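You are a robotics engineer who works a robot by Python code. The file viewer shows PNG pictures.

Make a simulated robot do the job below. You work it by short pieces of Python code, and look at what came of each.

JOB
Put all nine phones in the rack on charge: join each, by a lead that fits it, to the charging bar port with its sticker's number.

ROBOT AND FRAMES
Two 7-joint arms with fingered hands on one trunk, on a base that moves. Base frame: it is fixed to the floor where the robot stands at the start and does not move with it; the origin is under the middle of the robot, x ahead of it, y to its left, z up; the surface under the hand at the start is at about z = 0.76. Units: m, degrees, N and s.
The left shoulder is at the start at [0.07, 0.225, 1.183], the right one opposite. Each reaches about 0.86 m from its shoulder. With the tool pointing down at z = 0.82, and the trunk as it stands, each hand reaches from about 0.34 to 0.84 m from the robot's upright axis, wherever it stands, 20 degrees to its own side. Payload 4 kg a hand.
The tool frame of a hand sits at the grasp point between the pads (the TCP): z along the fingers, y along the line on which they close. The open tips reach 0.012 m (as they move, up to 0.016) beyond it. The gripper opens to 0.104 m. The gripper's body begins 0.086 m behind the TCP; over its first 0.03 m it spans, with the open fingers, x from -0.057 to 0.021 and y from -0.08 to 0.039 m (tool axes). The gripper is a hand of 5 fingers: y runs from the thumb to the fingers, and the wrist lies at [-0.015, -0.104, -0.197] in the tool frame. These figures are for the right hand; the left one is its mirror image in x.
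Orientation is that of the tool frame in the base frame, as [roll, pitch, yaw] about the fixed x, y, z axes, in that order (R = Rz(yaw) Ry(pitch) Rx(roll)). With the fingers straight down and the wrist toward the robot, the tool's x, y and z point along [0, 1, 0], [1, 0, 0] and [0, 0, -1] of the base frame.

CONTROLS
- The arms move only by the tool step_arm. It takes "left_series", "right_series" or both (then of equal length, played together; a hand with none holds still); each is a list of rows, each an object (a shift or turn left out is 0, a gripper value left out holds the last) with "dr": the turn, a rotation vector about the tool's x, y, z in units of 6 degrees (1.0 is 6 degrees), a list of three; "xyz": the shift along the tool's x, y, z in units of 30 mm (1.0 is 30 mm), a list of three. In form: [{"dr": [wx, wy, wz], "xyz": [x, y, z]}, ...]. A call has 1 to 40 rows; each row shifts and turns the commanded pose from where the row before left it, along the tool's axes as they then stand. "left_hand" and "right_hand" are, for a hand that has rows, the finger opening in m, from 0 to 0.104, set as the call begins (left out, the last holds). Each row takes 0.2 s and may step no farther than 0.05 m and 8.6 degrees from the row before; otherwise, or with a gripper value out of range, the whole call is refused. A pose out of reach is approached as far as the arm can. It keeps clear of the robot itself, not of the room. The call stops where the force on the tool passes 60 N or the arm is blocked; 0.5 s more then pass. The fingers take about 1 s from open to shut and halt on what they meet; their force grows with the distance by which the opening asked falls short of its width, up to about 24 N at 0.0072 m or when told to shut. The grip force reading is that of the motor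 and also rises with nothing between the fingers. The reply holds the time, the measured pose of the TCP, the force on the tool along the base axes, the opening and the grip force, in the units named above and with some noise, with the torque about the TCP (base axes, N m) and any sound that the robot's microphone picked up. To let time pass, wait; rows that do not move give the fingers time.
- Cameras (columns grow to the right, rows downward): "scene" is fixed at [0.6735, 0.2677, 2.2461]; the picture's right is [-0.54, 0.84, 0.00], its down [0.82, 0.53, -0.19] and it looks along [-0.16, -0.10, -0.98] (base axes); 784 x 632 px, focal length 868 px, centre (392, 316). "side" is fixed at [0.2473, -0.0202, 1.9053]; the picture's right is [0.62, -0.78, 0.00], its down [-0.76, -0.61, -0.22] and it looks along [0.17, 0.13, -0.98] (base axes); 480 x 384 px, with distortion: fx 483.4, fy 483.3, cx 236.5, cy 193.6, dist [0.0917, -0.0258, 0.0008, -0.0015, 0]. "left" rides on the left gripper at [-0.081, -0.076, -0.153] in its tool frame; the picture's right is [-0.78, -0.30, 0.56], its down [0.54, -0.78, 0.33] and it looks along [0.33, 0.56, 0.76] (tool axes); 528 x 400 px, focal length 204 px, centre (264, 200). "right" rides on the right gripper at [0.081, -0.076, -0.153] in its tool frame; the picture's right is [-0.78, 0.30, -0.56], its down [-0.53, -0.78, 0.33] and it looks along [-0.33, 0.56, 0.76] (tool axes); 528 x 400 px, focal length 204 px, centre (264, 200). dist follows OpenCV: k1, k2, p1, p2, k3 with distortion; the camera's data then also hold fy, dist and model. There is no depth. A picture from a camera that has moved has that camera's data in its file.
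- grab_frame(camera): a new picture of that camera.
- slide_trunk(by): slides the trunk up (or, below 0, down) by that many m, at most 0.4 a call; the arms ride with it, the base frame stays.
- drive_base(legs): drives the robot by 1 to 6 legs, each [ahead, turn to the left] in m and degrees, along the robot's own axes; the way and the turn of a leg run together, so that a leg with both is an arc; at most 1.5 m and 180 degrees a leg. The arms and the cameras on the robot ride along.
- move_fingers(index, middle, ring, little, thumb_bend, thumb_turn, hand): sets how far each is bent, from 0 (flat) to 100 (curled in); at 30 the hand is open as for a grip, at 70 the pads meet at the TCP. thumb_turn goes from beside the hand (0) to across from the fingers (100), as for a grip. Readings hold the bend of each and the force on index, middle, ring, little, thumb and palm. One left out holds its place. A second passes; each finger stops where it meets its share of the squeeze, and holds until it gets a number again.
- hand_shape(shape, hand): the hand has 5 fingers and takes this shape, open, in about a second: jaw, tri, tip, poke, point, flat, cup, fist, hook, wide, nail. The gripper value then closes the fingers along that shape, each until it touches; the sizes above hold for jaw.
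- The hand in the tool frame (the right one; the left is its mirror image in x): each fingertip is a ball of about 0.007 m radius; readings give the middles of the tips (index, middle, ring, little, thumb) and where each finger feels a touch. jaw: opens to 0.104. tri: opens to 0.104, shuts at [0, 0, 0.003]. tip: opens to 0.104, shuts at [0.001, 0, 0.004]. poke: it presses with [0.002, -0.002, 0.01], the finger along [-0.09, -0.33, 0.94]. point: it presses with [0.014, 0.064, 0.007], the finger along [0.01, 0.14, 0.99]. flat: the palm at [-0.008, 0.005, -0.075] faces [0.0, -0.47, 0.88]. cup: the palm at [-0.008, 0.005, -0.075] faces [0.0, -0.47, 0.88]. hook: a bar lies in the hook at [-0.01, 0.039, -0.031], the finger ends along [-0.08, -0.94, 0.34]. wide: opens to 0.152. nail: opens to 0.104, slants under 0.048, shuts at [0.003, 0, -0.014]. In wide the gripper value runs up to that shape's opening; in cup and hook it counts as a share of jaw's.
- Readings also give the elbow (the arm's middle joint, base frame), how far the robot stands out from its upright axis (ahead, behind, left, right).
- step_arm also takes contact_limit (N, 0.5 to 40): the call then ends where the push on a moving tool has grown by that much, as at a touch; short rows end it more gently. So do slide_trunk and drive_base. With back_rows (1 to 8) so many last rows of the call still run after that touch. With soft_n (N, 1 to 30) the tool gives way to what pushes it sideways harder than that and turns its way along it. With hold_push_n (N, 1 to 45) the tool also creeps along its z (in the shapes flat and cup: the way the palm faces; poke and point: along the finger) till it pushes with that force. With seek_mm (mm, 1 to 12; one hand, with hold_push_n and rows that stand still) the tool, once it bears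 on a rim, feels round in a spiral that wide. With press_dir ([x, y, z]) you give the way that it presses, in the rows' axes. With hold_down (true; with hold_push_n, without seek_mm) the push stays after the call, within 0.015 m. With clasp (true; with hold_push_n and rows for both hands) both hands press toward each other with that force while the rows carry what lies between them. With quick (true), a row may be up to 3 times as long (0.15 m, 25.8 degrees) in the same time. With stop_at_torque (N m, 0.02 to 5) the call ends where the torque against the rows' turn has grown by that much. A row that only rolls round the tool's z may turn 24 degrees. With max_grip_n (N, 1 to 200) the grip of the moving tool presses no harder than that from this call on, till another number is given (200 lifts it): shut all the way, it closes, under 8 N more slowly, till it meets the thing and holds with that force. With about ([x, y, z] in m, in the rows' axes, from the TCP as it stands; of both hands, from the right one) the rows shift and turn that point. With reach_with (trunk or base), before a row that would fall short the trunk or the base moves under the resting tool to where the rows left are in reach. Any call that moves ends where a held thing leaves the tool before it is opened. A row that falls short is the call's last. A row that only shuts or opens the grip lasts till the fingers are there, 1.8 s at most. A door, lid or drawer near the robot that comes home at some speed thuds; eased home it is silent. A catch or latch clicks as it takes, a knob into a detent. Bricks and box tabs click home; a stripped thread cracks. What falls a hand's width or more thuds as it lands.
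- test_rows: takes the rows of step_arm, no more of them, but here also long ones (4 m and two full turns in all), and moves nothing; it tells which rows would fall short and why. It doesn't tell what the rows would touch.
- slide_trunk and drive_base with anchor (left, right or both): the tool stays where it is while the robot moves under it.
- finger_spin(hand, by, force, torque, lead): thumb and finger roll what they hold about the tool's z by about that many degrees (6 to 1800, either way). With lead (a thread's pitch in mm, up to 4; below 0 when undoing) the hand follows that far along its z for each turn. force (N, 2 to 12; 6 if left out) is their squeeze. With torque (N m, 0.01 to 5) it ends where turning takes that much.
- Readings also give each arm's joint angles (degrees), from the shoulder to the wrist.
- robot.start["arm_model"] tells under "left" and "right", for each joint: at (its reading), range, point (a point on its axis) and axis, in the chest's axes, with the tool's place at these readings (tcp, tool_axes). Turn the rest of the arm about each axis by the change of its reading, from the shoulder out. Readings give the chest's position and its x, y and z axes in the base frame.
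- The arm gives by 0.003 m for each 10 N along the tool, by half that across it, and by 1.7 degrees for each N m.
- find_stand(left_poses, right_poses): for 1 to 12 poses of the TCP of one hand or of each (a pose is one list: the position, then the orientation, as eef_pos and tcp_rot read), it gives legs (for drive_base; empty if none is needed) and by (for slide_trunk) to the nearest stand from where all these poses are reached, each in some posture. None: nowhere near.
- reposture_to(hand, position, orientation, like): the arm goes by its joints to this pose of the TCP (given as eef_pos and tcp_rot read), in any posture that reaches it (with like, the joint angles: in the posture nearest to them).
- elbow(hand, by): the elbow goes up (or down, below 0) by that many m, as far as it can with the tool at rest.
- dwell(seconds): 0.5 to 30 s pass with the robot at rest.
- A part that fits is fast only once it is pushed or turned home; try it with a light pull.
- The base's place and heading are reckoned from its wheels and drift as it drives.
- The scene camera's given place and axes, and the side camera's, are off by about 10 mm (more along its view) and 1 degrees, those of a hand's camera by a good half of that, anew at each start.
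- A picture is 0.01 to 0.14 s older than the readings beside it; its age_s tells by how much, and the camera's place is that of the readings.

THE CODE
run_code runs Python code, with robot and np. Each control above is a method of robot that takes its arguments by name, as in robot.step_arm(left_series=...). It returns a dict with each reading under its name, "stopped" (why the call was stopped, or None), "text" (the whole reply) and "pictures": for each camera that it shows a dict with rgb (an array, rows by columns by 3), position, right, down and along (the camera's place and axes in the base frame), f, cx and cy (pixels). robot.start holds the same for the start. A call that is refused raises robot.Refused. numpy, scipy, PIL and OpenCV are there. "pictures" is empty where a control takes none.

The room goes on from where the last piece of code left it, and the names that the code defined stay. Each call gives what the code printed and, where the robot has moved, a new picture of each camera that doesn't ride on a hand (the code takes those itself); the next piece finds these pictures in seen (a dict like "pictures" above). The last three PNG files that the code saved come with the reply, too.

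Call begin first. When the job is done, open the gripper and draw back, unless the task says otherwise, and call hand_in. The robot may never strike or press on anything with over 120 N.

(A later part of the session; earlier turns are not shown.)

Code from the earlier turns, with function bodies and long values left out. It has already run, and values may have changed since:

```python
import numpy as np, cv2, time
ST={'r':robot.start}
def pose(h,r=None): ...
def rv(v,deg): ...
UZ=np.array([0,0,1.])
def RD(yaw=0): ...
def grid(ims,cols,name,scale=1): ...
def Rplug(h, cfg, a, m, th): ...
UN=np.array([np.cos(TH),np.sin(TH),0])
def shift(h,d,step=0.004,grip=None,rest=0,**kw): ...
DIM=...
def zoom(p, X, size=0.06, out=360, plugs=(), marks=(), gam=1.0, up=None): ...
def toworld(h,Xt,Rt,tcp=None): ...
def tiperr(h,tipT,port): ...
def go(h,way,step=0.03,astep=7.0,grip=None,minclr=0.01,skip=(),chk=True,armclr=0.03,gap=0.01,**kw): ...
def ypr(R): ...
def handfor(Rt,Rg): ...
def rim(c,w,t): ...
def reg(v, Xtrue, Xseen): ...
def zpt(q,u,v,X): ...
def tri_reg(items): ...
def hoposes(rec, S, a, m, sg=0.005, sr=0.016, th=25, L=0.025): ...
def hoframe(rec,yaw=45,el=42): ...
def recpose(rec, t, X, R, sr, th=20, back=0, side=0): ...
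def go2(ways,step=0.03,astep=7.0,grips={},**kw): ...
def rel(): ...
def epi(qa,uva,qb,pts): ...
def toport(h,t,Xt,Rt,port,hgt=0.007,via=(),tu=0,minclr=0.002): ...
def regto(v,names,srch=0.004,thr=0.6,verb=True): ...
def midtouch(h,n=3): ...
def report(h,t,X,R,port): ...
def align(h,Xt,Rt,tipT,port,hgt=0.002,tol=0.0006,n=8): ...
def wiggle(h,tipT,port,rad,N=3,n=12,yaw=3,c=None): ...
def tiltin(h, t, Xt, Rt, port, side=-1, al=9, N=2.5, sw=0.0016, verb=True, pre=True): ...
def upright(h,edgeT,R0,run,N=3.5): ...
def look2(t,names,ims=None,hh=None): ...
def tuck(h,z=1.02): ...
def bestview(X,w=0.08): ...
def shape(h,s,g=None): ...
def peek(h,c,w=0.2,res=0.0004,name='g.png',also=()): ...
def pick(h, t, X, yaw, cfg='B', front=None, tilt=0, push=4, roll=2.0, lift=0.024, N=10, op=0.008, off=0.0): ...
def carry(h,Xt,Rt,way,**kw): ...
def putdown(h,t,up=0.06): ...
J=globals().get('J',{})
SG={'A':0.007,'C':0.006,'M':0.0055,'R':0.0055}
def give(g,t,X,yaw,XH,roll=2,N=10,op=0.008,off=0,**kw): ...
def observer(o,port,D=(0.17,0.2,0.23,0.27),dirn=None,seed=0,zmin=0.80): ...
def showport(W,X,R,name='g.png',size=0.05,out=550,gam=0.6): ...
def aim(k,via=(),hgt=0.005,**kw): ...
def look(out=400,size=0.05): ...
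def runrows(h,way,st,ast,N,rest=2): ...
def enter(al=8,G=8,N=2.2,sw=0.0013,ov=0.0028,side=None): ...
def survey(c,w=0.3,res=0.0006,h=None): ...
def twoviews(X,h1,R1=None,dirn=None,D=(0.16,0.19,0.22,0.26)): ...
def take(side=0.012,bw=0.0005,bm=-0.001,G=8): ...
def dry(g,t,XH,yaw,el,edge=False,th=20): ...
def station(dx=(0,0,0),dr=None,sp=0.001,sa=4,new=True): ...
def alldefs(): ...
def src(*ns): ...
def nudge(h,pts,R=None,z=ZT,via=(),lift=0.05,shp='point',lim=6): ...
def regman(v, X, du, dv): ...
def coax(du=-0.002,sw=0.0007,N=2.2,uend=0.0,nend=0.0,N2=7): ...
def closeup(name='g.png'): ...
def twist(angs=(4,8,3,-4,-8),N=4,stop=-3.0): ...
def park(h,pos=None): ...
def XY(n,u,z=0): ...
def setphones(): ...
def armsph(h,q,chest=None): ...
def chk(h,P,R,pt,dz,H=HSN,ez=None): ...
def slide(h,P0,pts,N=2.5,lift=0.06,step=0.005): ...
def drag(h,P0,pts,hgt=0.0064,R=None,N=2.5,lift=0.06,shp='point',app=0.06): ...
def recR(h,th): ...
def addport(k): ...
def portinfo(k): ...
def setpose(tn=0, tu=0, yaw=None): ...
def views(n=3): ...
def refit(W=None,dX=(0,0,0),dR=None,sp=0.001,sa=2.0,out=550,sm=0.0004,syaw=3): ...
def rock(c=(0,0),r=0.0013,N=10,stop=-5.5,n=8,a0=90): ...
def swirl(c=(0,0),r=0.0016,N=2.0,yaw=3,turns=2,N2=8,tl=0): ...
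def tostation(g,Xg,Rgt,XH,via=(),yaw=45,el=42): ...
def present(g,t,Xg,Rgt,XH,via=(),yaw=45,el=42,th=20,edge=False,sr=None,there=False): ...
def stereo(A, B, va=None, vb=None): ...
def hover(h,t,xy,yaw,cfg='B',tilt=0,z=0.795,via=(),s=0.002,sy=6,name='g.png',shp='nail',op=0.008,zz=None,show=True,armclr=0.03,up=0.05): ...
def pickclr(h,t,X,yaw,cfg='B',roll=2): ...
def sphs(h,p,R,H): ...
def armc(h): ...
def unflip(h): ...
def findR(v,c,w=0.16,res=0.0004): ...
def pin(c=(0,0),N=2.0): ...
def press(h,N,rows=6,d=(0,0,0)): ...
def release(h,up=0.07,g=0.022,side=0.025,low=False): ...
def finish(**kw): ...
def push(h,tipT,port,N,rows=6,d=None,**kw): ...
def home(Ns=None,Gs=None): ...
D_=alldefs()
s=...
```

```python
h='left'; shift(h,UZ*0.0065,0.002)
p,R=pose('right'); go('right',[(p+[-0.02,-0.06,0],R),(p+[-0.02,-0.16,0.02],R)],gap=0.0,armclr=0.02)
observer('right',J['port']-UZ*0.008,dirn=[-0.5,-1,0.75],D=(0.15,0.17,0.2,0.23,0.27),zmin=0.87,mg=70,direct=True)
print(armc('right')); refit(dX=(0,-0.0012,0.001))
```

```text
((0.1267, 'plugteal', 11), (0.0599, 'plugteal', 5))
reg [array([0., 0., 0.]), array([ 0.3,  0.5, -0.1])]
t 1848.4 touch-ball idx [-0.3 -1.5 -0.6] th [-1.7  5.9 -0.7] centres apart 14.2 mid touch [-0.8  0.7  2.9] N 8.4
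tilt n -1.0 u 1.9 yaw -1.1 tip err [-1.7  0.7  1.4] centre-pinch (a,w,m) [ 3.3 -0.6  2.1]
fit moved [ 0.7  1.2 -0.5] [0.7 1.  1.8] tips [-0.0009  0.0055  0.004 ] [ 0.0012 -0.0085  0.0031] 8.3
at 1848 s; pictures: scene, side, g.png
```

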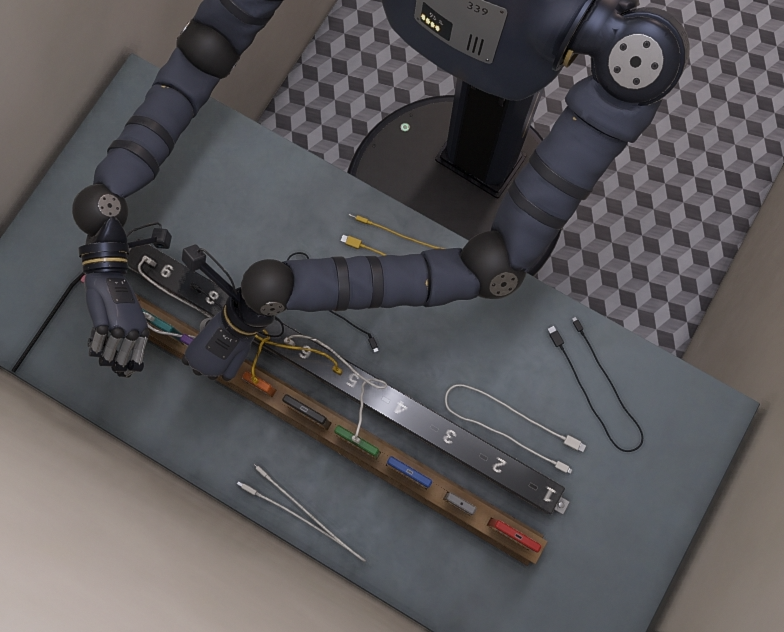

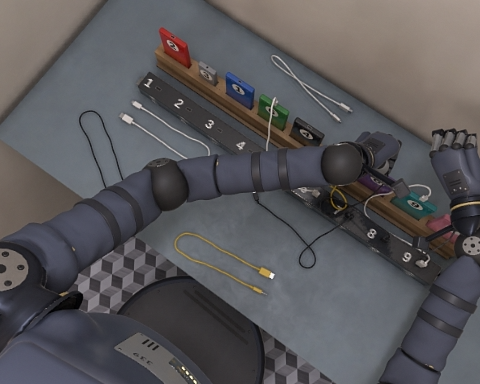

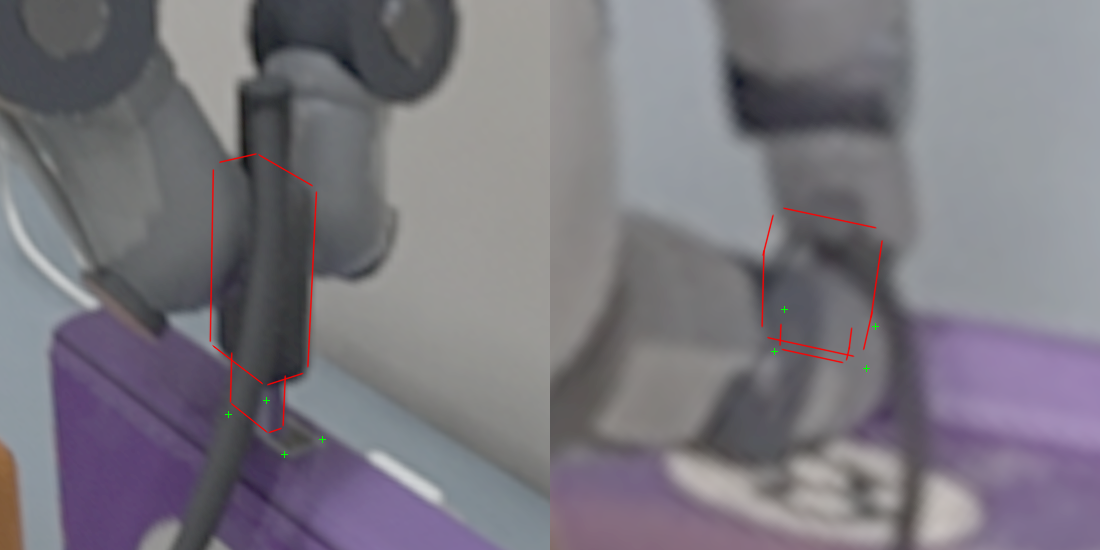

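```python
for n in ['setpose','enter','home','finish','refit','push','coax','twist','pin','press','aim','toport','observer']:
    try:
        src(n)
    except Exception as e:
        print(n,e)
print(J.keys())
```

```text
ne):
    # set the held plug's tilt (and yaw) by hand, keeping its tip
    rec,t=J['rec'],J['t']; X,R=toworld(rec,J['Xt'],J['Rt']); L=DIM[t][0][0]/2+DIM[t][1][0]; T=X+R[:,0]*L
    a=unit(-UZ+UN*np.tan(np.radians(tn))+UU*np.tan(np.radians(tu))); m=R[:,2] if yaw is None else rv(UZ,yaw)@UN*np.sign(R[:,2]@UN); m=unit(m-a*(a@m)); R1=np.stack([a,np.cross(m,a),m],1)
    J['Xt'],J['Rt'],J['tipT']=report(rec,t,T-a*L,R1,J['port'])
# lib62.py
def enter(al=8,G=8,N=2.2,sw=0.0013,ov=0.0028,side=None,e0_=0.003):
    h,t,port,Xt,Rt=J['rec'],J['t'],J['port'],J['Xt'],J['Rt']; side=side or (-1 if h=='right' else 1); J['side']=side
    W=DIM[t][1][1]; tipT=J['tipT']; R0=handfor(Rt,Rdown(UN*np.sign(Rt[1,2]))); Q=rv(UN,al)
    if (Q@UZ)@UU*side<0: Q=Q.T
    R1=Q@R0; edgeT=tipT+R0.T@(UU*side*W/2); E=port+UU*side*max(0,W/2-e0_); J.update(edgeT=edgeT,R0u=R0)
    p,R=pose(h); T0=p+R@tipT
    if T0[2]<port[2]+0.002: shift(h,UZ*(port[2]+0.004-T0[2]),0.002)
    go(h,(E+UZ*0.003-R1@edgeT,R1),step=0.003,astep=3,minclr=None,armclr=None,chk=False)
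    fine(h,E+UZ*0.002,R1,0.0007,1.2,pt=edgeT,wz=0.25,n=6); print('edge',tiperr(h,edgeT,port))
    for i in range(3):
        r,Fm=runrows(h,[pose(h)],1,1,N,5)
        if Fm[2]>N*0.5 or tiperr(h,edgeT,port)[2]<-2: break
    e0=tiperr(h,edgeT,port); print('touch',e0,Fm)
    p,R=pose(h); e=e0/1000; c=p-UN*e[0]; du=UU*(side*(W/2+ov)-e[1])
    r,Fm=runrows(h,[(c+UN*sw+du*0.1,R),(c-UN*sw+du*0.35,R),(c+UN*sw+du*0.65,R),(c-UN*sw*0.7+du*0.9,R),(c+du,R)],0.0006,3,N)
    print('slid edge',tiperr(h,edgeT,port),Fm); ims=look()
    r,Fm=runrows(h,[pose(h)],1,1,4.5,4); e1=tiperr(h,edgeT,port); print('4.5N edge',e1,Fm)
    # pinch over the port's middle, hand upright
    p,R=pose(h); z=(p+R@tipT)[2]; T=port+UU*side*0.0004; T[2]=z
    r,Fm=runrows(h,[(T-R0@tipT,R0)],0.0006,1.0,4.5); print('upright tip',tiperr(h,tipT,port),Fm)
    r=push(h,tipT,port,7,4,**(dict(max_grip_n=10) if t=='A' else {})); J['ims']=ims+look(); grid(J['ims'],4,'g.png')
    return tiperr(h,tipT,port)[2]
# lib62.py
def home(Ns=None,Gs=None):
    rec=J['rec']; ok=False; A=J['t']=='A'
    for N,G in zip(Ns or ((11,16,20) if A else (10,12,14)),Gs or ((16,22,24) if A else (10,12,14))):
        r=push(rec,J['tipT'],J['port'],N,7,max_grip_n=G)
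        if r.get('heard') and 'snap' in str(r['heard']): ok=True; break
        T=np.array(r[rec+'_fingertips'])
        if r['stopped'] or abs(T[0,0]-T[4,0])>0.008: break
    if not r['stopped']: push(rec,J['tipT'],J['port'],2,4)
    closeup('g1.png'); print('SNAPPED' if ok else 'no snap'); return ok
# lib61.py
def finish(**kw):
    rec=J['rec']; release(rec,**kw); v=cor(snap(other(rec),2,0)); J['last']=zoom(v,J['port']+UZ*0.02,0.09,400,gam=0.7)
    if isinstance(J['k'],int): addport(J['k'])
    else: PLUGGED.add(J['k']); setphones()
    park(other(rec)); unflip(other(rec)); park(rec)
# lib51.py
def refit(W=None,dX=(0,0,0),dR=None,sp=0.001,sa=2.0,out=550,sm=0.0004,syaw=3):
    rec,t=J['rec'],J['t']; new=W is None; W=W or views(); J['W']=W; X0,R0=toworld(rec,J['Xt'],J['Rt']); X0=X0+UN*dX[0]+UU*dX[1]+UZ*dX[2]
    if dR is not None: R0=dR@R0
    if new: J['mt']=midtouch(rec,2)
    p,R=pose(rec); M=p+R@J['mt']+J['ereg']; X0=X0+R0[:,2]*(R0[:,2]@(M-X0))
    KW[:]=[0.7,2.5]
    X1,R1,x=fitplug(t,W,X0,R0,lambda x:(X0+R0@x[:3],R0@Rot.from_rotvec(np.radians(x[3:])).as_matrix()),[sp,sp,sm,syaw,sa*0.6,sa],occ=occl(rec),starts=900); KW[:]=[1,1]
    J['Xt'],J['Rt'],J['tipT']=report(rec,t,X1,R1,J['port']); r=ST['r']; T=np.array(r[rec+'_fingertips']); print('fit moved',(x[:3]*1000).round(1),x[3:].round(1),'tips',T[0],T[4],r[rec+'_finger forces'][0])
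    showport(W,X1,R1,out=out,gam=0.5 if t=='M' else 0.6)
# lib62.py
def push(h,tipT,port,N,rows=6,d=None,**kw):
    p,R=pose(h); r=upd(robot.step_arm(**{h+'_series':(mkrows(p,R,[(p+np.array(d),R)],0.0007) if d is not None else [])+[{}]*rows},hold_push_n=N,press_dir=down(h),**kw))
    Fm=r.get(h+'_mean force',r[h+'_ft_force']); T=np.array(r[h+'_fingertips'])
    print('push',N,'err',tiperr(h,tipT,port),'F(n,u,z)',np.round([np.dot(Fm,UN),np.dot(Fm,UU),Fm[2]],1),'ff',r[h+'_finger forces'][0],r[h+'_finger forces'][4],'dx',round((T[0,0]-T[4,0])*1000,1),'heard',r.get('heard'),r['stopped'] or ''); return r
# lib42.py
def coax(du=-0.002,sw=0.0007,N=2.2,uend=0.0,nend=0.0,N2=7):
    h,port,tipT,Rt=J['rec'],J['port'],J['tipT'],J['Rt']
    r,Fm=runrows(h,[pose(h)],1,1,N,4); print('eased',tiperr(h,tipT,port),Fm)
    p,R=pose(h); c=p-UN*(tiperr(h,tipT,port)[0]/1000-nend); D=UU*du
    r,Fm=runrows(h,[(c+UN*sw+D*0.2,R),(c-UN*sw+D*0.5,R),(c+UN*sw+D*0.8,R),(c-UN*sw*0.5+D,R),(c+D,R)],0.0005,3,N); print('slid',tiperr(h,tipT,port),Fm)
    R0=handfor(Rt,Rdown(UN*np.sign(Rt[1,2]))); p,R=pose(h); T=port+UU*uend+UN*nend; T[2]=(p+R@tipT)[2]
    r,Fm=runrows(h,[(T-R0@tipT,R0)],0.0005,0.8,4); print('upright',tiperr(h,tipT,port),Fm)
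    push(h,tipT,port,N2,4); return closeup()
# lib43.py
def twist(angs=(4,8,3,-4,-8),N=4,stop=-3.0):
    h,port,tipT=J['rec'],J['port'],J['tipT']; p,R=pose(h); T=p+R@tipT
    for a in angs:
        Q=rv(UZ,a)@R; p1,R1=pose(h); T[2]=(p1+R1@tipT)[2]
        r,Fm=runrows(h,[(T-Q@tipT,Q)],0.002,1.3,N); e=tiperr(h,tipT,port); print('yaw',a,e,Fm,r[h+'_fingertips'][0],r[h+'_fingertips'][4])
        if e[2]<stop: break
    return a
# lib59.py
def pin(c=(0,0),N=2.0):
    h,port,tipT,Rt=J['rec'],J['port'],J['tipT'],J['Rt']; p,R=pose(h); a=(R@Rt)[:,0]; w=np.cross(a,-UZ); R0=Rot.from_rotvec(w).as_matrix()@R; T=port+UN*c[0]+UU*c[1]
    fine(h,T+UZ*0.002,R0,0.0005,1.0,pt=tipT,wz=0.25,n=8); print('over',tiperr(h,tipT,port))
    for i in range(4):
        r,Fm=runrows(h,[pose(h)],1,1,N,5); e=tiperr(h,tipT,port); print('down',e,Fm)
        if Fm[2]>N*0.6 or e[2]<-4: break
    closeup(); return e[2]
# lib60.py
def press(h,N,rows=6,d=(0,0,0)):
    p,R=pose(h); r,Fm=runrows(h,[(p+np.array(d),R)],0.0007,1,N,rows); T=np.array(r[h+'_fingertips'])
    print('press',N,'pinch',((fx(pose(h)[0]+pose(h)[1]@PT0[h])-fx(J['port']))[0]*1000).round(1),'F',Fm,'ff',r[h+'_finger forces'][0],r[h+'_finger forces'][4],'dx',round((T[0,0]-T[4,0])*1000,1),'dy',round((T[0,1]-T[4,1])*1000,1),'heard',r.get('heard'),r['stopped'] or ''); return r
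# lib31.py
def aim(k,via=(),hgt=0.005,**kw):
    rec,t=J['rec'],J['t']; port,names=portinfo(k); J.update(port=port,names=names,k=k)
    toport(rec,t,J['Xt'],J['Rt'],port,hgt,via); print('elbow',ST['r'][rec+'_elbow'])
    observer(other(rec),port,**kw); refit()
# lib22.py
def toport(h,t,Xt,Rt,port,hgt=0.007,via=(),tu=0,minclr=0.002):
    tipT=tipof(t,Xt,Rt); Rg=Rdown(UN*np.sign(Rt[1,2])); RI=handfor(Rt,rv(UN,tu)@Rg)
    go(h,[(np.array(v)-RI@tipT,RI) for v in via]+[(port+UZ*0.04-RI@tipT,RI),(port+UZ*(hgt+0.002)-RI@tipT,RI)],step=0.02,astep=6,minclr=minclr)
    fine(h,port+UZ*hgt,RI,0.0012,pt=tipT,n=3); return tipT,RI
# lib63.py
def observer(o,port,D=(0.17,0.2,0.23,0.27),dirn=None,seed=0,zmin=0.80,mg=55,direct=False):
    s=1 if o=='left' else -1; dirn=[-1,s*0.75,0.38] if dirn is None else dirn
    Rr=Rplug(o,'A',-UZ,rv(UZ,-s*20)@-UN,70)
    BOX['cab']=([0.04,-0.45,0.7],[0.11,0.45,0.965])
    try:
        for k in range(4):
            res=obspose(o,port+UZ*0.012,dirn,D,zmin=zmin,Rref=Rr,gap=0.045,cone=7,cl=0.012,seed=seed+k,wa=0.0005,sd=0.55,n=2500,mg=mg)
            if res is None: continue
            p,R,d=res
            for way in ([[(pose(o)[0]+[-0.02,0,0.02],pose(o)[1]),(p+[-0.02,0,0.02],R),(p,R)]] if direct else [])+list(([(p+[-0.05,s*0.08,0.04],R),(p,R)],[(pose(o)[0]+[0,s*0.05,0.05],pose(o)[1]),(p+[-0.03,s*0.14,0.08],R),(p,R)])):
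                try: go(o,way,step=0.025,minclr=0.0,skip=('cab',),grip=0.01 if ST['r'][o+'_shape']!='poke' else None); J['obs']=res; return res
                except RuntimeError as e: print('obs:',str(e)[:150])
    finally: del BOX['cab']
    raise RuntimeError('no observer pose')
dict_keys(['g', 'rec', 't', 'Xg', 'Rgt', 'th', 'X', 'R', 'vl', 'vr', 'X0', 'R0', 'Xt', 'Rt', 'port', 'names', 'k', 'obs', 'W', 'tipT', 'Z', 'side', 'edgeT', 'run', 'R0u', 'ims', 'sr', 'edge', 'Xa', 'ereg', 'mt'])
at 1848 s; pictures: none, as the robot has not moved
```

```python
for n in ['closeup','look','views','report','showport','tiperr','runrows','release','midtouch','rock','swirl']:
    src(n)
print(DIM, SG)
closeup('g1.png')
```

```text
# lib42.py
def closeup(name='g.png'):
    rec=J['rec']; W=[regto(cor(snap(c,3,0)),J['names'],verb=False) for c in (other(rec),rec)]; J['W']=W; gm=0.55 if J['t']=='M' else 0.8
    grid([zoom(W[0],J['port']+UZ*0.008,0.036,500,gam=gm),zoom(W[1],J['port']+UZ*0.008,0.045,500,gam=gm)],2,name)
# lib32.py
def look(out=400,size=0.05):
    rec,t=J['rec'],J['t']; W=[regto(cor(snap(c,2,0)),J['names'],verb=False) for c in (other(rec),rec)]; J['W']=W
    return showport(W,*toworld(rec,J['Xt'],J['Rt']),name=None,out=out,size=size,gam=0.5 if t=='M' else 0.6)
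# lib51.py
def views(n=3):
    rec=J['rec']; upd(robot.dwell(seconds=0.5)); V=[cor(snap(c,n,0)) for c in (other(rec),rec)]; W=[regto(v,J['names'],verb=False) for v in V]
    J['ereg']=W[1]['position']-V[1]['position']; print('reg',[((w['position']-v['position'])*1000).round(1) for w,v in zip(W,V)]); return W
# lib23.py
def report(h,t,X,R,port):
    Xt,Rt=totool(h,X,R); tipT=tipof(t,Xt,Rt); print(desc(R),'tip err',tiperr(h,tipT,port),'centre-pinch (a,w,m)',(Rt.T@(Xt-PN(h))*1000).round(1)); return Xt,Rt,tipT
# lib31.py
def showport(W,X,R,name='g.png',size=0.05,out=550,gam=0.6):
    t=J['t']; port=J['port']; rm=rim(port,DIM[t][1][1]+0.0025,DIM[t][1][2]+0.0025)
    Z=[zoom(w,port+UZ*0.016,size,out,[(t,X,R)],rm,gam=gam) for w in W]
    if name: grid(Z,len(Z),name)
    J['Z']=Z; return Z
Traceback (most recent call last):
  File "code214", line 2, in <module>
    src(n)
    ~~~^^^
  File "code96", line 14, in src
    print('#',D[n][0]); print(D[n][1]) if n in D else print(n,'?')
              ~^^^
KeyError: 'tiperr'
at 1848 s; pictures: none, as the robot has not moved
```

```python
for n in ['runrows','release','midtouch','rock','swirl','take','present','pick','hover','give']:
    try: src(n)
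    except Exception as e: print(n,'?')
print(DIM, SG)
closeup('g1.png')
```

```text
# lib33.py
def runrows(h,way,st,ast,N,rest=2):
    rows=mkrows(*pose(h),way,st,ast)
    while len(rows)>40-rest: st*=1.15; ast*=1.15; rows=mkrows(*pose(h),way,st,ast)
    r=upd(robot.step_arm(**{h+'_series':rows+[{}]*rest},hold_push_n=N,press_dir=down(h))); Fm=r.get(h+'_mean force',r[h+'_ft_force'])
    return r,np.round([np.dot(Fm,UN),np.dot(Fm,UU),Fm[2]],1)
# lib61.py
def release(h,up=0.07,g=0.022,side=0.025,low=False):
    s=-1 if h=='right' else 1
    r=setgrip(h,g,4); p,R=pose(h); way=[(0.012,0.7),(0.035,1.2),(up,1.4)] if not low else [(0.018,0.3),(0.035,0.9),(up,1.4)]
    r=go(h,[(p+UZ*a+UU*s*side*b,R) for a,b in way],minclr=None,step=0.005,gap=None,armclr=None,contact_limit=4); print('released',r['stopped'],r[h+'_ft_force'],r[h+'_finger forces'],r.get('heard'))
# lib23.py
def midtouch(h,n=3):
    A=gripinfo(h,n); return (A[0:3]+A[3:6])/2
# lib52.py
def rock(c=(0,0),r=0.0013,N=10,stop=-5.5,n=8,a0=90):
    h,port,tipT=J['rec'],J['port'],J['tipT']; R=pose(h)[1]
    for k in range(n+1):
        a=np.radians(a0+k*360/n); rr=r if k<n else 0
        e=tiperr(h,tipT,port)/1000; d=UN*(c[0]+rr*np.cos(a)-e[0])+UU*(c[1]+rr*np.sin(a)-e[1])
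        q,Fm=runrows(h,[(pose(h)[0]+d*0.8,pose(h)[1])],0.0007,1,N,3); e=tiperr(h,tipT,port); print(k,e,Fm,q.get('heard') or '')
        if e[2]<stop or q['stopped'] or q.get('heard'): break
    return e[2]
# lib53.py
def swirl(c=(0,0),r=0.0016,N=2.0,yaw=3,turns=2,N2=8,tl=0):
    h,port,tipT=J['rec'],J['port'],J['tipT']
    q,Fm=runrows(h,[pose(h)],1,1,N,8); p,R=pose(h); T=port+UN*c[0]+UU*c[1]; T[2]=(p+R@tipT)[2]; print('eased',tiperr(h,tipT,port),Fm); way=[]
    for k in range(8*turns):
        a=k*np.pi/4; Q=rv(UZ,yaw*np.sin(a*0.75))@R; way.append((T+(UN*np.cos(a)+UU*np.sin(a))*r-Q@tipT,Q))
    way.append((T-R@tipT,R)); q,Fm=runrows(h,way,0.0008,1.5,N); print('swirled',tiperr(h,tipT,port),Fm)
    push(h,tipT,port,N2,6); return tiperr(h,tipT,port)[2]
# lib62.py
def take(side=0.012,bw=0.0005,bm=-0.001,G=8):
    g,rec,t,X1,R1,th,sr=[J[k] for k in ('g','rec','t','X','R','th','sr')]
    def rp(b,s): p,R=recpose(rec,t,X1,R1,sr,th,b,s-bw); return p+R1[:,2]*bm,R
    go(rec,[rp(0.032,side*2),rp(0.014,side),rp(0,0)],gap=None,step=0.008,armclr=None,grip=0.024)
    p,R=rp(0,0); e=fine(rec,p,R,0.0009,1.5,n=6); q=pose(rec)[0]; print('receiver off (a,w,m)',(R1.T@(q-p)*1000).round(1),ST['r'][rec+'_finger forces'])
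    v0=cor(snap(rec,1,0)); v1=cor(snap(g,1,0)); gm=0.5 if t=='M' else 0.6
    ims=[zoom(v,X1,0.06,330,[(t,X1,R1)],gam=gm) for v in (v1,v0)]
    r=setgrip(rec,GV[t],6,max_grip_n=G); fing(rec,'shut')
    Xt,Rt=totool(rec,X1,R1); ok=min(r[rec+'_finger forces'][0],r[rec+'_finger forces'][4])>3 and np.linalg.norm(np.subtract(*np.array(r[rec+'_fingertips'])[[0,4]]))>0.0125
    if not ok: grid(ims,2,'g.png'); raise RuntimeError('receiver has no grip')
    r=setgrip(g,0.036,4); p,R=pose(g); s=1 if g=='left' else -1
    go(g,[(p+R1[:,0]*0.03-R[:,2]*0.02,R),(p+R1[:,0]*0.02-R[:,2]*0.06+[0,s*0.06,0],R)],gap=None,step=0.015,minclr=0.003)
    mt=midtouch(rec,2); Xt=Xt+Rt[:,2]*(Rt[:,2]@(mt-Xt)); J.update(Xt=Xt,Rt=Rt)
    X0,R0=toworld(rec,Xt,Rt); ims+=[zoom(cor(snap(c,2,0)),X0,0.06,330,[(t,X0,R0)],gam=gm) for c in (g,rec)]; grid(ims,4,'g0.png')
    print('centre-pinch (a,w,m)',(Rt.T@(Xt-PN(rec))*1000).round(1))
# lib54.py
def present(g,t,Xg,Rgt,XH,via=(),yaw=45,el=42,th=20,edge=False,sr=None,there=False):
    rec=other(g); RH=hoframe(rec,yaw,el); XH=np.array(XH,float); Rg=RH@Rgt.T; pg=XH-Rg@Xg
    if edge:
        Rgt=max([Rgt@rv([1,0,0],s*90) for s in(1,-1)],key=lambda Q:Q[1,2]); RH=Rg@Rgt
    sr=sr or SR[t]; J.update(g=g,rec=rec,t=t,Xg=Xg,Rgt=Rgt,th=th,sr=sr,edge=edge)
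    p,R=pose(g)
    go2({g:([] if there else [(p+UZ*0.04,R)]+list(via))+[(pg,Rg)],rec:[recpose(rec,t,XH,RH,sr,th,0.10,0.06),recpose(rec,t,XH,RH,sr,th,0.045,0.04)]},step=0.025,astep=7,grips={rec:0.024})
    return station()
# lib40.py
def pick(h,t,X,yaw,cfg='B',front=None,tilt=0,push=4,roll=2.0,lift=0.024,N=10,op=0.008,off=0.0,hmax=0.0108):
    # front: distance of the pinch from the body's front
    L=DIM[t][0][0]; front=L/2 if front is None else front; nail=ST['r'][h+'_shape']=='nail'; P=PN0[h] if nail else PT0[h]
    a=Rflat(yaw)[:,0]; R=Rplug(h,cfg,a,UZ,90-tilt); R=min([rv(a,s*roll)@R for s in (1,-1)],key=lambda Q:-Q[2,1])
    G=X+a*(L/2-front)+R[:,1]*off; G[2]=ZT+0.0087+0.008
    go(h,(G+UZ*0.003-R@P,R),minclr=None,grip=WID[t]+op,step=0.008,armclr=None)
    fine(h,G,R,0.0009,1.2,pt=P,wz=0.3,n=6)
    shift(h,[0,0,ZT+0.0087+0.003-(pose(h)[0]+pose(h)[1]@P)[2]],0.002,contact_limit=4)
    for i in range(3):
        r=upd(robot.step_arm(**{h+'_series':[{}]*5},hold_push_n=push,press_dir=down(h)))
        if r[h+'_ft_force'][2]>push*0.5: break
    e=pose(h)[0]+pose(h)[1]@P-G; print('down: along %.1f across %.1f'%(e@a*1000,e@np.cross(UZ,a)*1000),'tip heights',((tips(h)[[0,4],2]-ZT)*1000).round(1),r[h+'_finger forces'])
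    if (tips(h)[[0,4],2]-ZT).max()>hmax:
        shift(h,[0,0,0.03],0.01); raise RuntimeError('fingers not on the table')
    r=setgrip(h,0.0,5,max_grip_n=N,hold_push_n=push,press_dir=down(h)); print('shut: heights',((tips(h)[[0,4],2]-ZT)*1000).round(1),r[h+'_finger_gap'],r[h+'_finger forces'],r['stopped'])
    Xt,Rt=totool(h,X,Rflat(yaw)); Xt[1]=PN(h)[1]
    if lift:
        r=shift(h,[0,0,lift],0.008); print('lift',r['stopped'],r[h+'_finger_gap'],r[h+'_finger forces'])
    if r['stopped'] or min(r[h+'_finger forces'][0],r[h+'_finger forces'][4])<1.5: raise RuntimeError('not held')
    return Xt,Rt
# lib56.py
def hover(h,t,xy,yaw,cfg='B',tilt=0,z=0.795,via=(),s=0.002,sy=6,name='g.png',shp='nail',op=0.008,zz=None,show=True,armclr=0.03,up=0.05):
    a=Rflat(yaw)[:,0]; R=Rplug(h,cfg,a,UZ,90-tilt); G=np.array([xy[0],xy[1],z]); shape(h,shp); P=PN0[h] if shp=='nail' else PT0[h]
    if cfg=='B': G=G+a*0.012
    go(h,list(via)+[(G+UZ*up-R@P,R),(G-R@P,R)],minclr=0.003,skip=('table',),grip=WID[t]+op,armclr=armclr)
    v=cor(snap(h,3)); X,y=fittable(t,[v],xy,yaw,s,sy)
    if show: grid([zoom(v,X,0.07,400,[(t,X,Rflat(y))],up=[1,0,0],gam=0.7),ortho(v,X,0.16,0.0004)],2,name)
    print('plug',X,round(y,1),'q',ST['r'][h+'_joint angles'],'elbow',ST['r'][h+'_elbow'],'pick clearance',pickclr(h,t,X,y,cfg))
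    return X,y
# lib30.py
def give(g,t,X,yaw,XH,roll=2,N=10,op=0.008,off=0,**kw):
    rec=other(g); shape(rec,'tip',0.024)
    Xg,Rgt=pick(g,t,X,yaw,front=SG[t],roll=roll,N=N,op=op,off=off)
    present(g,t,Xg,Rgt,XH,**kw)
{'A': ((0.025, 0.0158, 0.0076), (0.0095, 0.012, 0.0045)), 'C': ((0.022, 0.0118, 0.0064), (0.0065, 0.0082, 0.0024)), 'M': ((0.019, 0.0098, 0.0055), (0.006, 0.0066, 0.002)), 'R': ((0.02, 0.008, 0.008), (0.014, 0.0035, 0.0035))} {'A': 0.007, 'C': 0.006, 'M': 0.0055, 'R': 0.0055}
at 1848 s; pictures: g1.png
```

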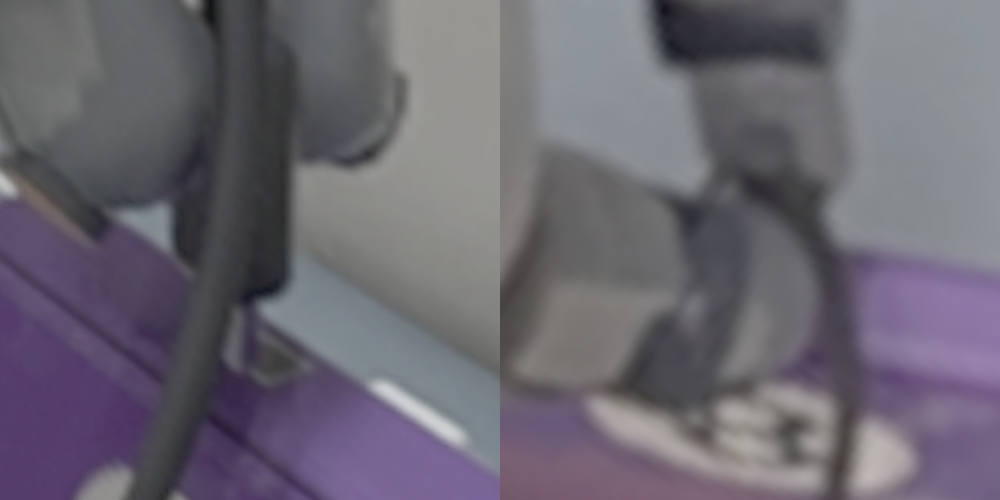

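```python
setpose(0,0)
W=J['W']; X,R=toworld('left',J['Xt'],J['Rt'])
Z=showport(W,X,R,name=None,size=0.04,out=600,gam=0.55)
grid([Z[0],zoom(W[0],J['port']+UZ*0.004,0.02,600,gam=0.6)],2,'g.png')
print(W[0]['position'],J['port'],ST['r']['left_finger forces'],ST['r']['left_fingertips'], pose('left'))
```

```text
tilt n 0.0 u 0.0 yaw -1.1 tip err [-1.7  0.7  1.4] centre-pinch (a,w,m) [ 3.4 -0.   1.7]
[ 0.5721 -0.2139  0.9973] [ 0.643  -0.1044  0.9198] [8.3, 0.0, 0.0, 0.0, 8.2, 0.1] [[-0.0009, 0.0055, 0.004], [0.0078, -0.0027, -0.0595], [0.0247, -0.0041, -0.0658], [0.037, -0.0053, -0.0711], [0.0012, -0.0085, 0.0031]] (array([ 0.641 , -0.1026,  0.9434]), array([[-0.039 ,  0.9991,  0.0152],
       [ 0.9309,  0.0419, -0.3629],
       [-0.3633,  0.    , -0.9317]]))
at 1848 s; pictures: g.png
```

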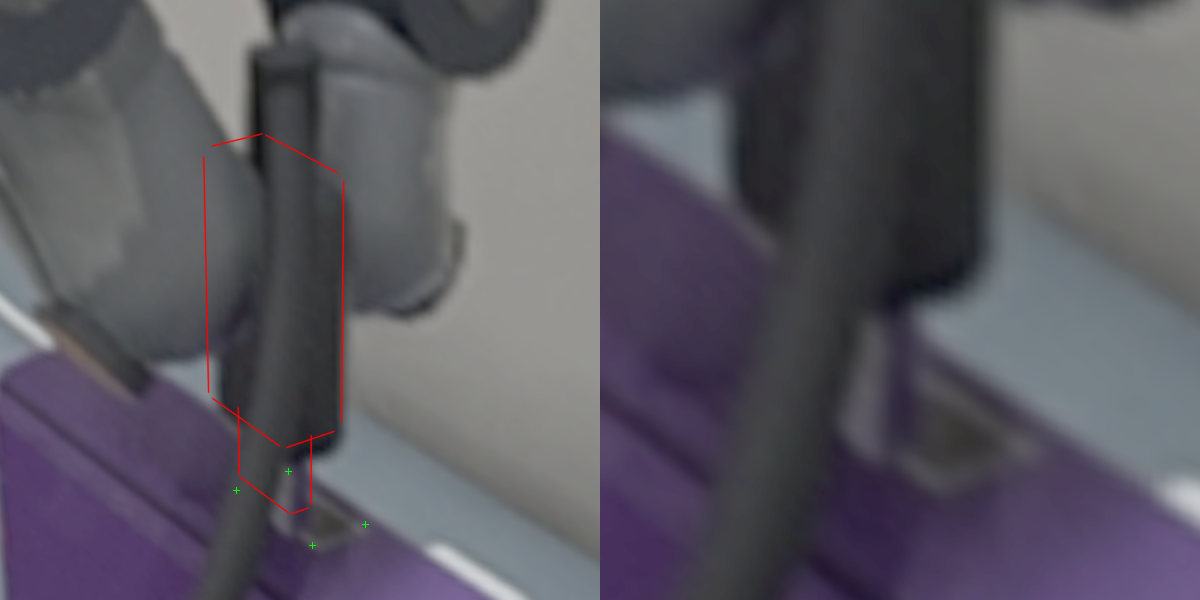

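```python
X,R=toworld('left',J['Xt'],J['Rt'])
J['Xt'],J['Rt'],J['tipT']=report('left','M',X-UZ*0.001,R,J['port'])
shift('left',UZ*0.002,0.002)
d=pin((0.0002,-0.0002),N=1.6)
W=J['W']; X,R=toworld('left',J['Xt'],J['Rt'])
Z=showport(W,X,R,name=None,size=0.04,out=600,gam=0.55)
grid([Z[0],zoom(W[0],J['port']+UZ*0.004,0.02,600,gam=0.6)],2,'g.png')
```

```text
tilt n -0.0 u 0.0 yaw -1.1 tip err [-1.7  0.7  0.4] centre-pinch (a,w,m) [ 4.4 -0.   1.7]
over [-0.  -0.4  2.6]
down [ 0.4  1.5 -1.5] [ 0.1 -0.   0.6]
down [ 0.5  1.7 -1.5] [ 0.3 -0.1  1.4]
at 1855 s; pictures: scene, side, g.png
```

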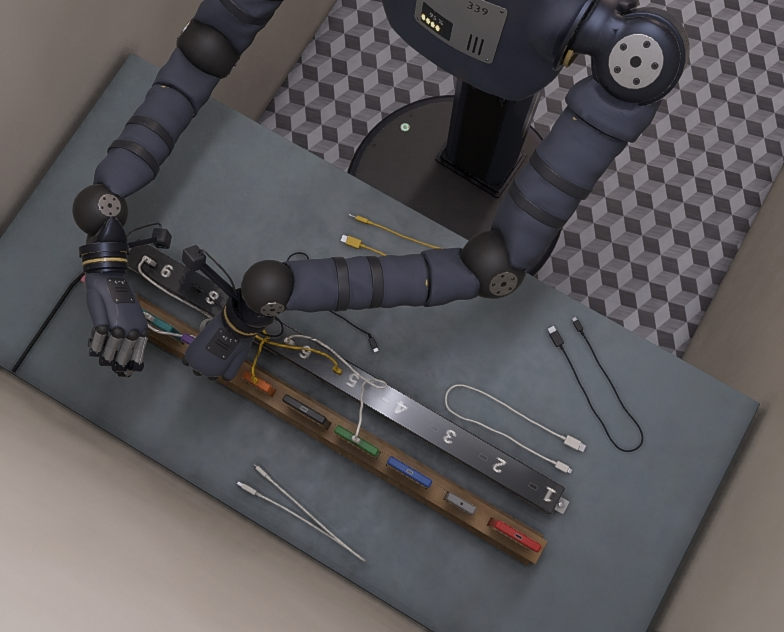

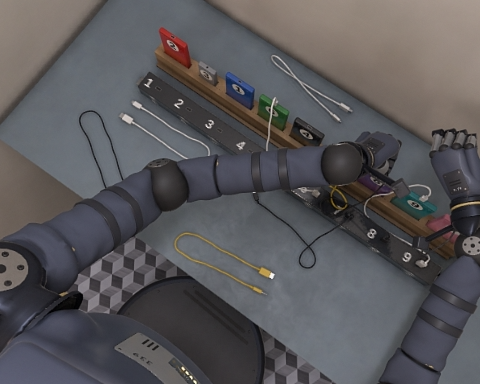

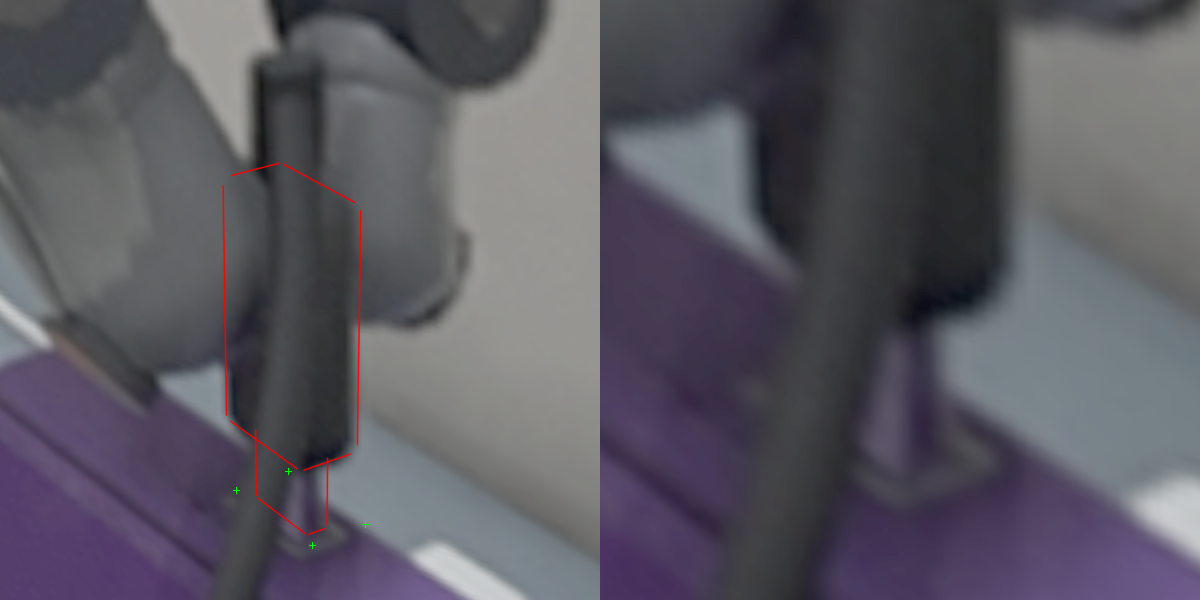

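```python
r=press('left',3.5,5); print(tiperr('left',J['tipT'],J['port']))
r=press('left',6,5); print(tiperr('left',J['tipT'],J['port']))
closeup()
```

```text
press 3.5 pinch [-1.8  0.2 18.7] F [ 0.  -0.2  2.4] ff 9.0 8.7 dx -2.1 dy 14.0 heard None 
[-1.   0.8 -1.4]
press 6 pinch [-1.7 -0.3 19.3] F [0.3 0.3 4.5] ff 9.4 8.9 dx -2.1 dy 14.0 heard None 
[-0.9  0.2 -0.8]
at 1858 s; pictures: scene, side, g.png
```

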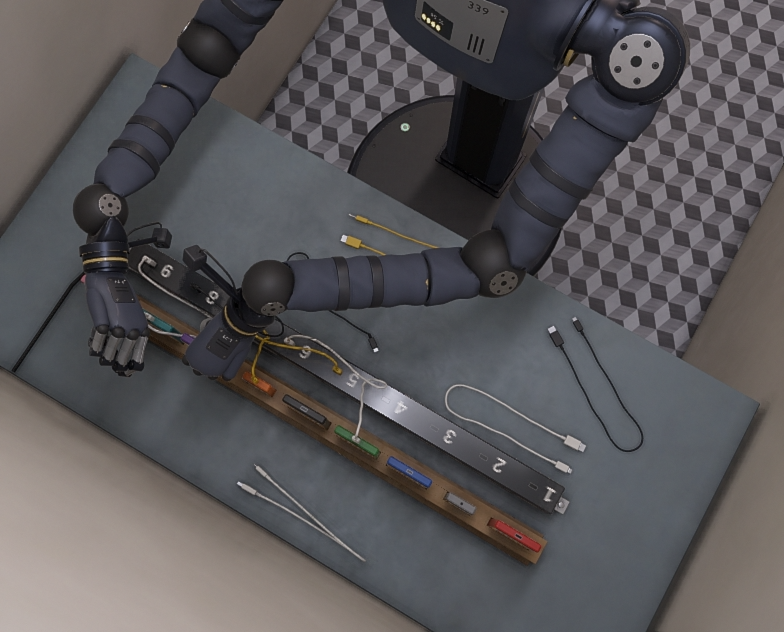

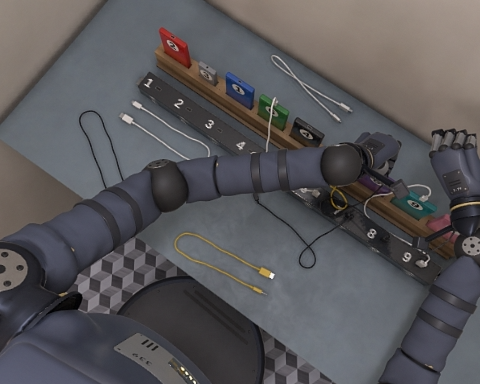

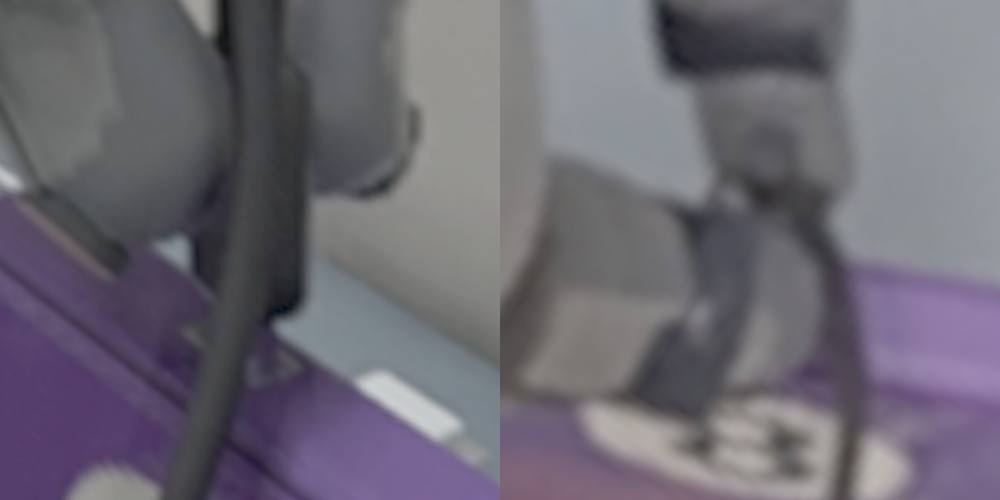

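```python
print(UN)
a=twist(angs=(3,6,9),N=5,stop=-3.0)
closeup()
```

```text
[0.9987 0.0519 0.    ]
yaw 3 [-0.9  0.6 -0.8] [0.3 0.7 4.7] [-0.0009, 0.0055, 0.004] [0.0012, -0.0085, 0.0031]
yaw 6 [-0.5 -0.1 -0.9] [0.2 0.7 5.5] [-0.0009, 0.0055, 0.004] [0.0012, -0.0085, 0.0031]
yaw 9 [-0.8  0.1 -1. ] [0.3 0.3 5.4] [-0.0009, 0.0055, 0.004] [0.0012, -0.0085, 0.0031]
at 1862 s; pictures: scene, side, g.png
```

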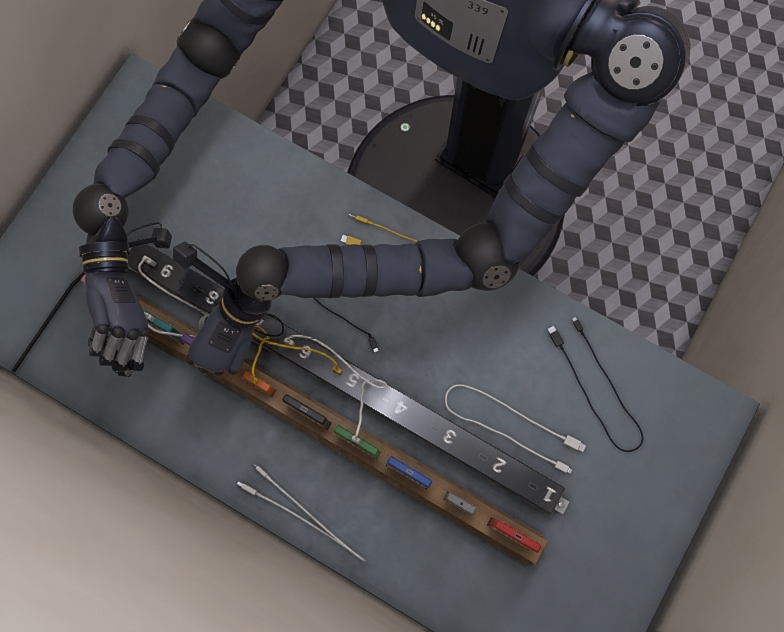

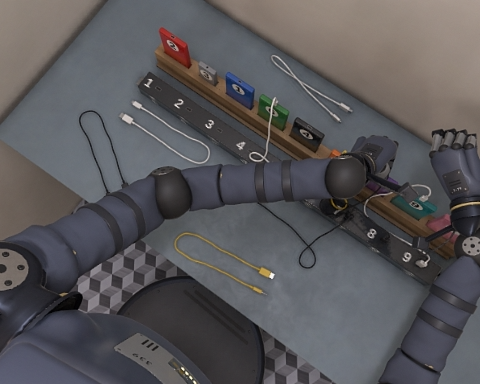

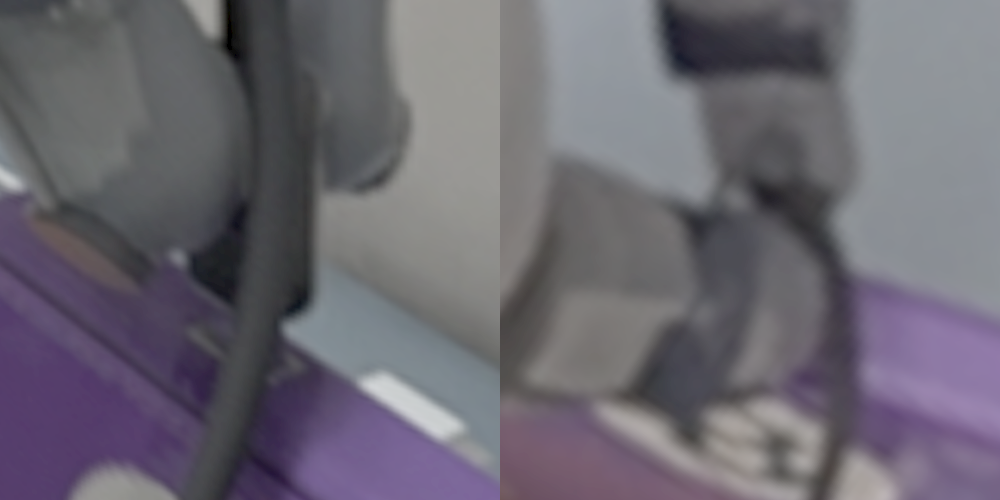

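```python
a=twist(angs=(-3,),N=5,stop=-3.0)
for N in (8,10):
    r=push('left',J['tipT'],J['port'],N,6,max_grip_n=10)
    if r.get('heard') or r['stopped']: break
closeup()
```

```text
yaw -3 [-0.7 -0.2 -0.9] [0.  0.5 4.2] [-0.0009, 0.0055, 0.004] [0.0012, -0.0085, 0.0031]
push 8 err [-1.3 -0.4 -3.1] F(n,u,z) [-0.   1.1  6.6] ff 10.9 10.5 dx -2.8 heard None 
push 10 err [-1.2 -0.5 -3.6] F(n,u,z) [0.2 1.3 9.4] ff 11.2 10.8 dx -2.8 heard None
at 1866 s; pictures: scene, side, g.png
```

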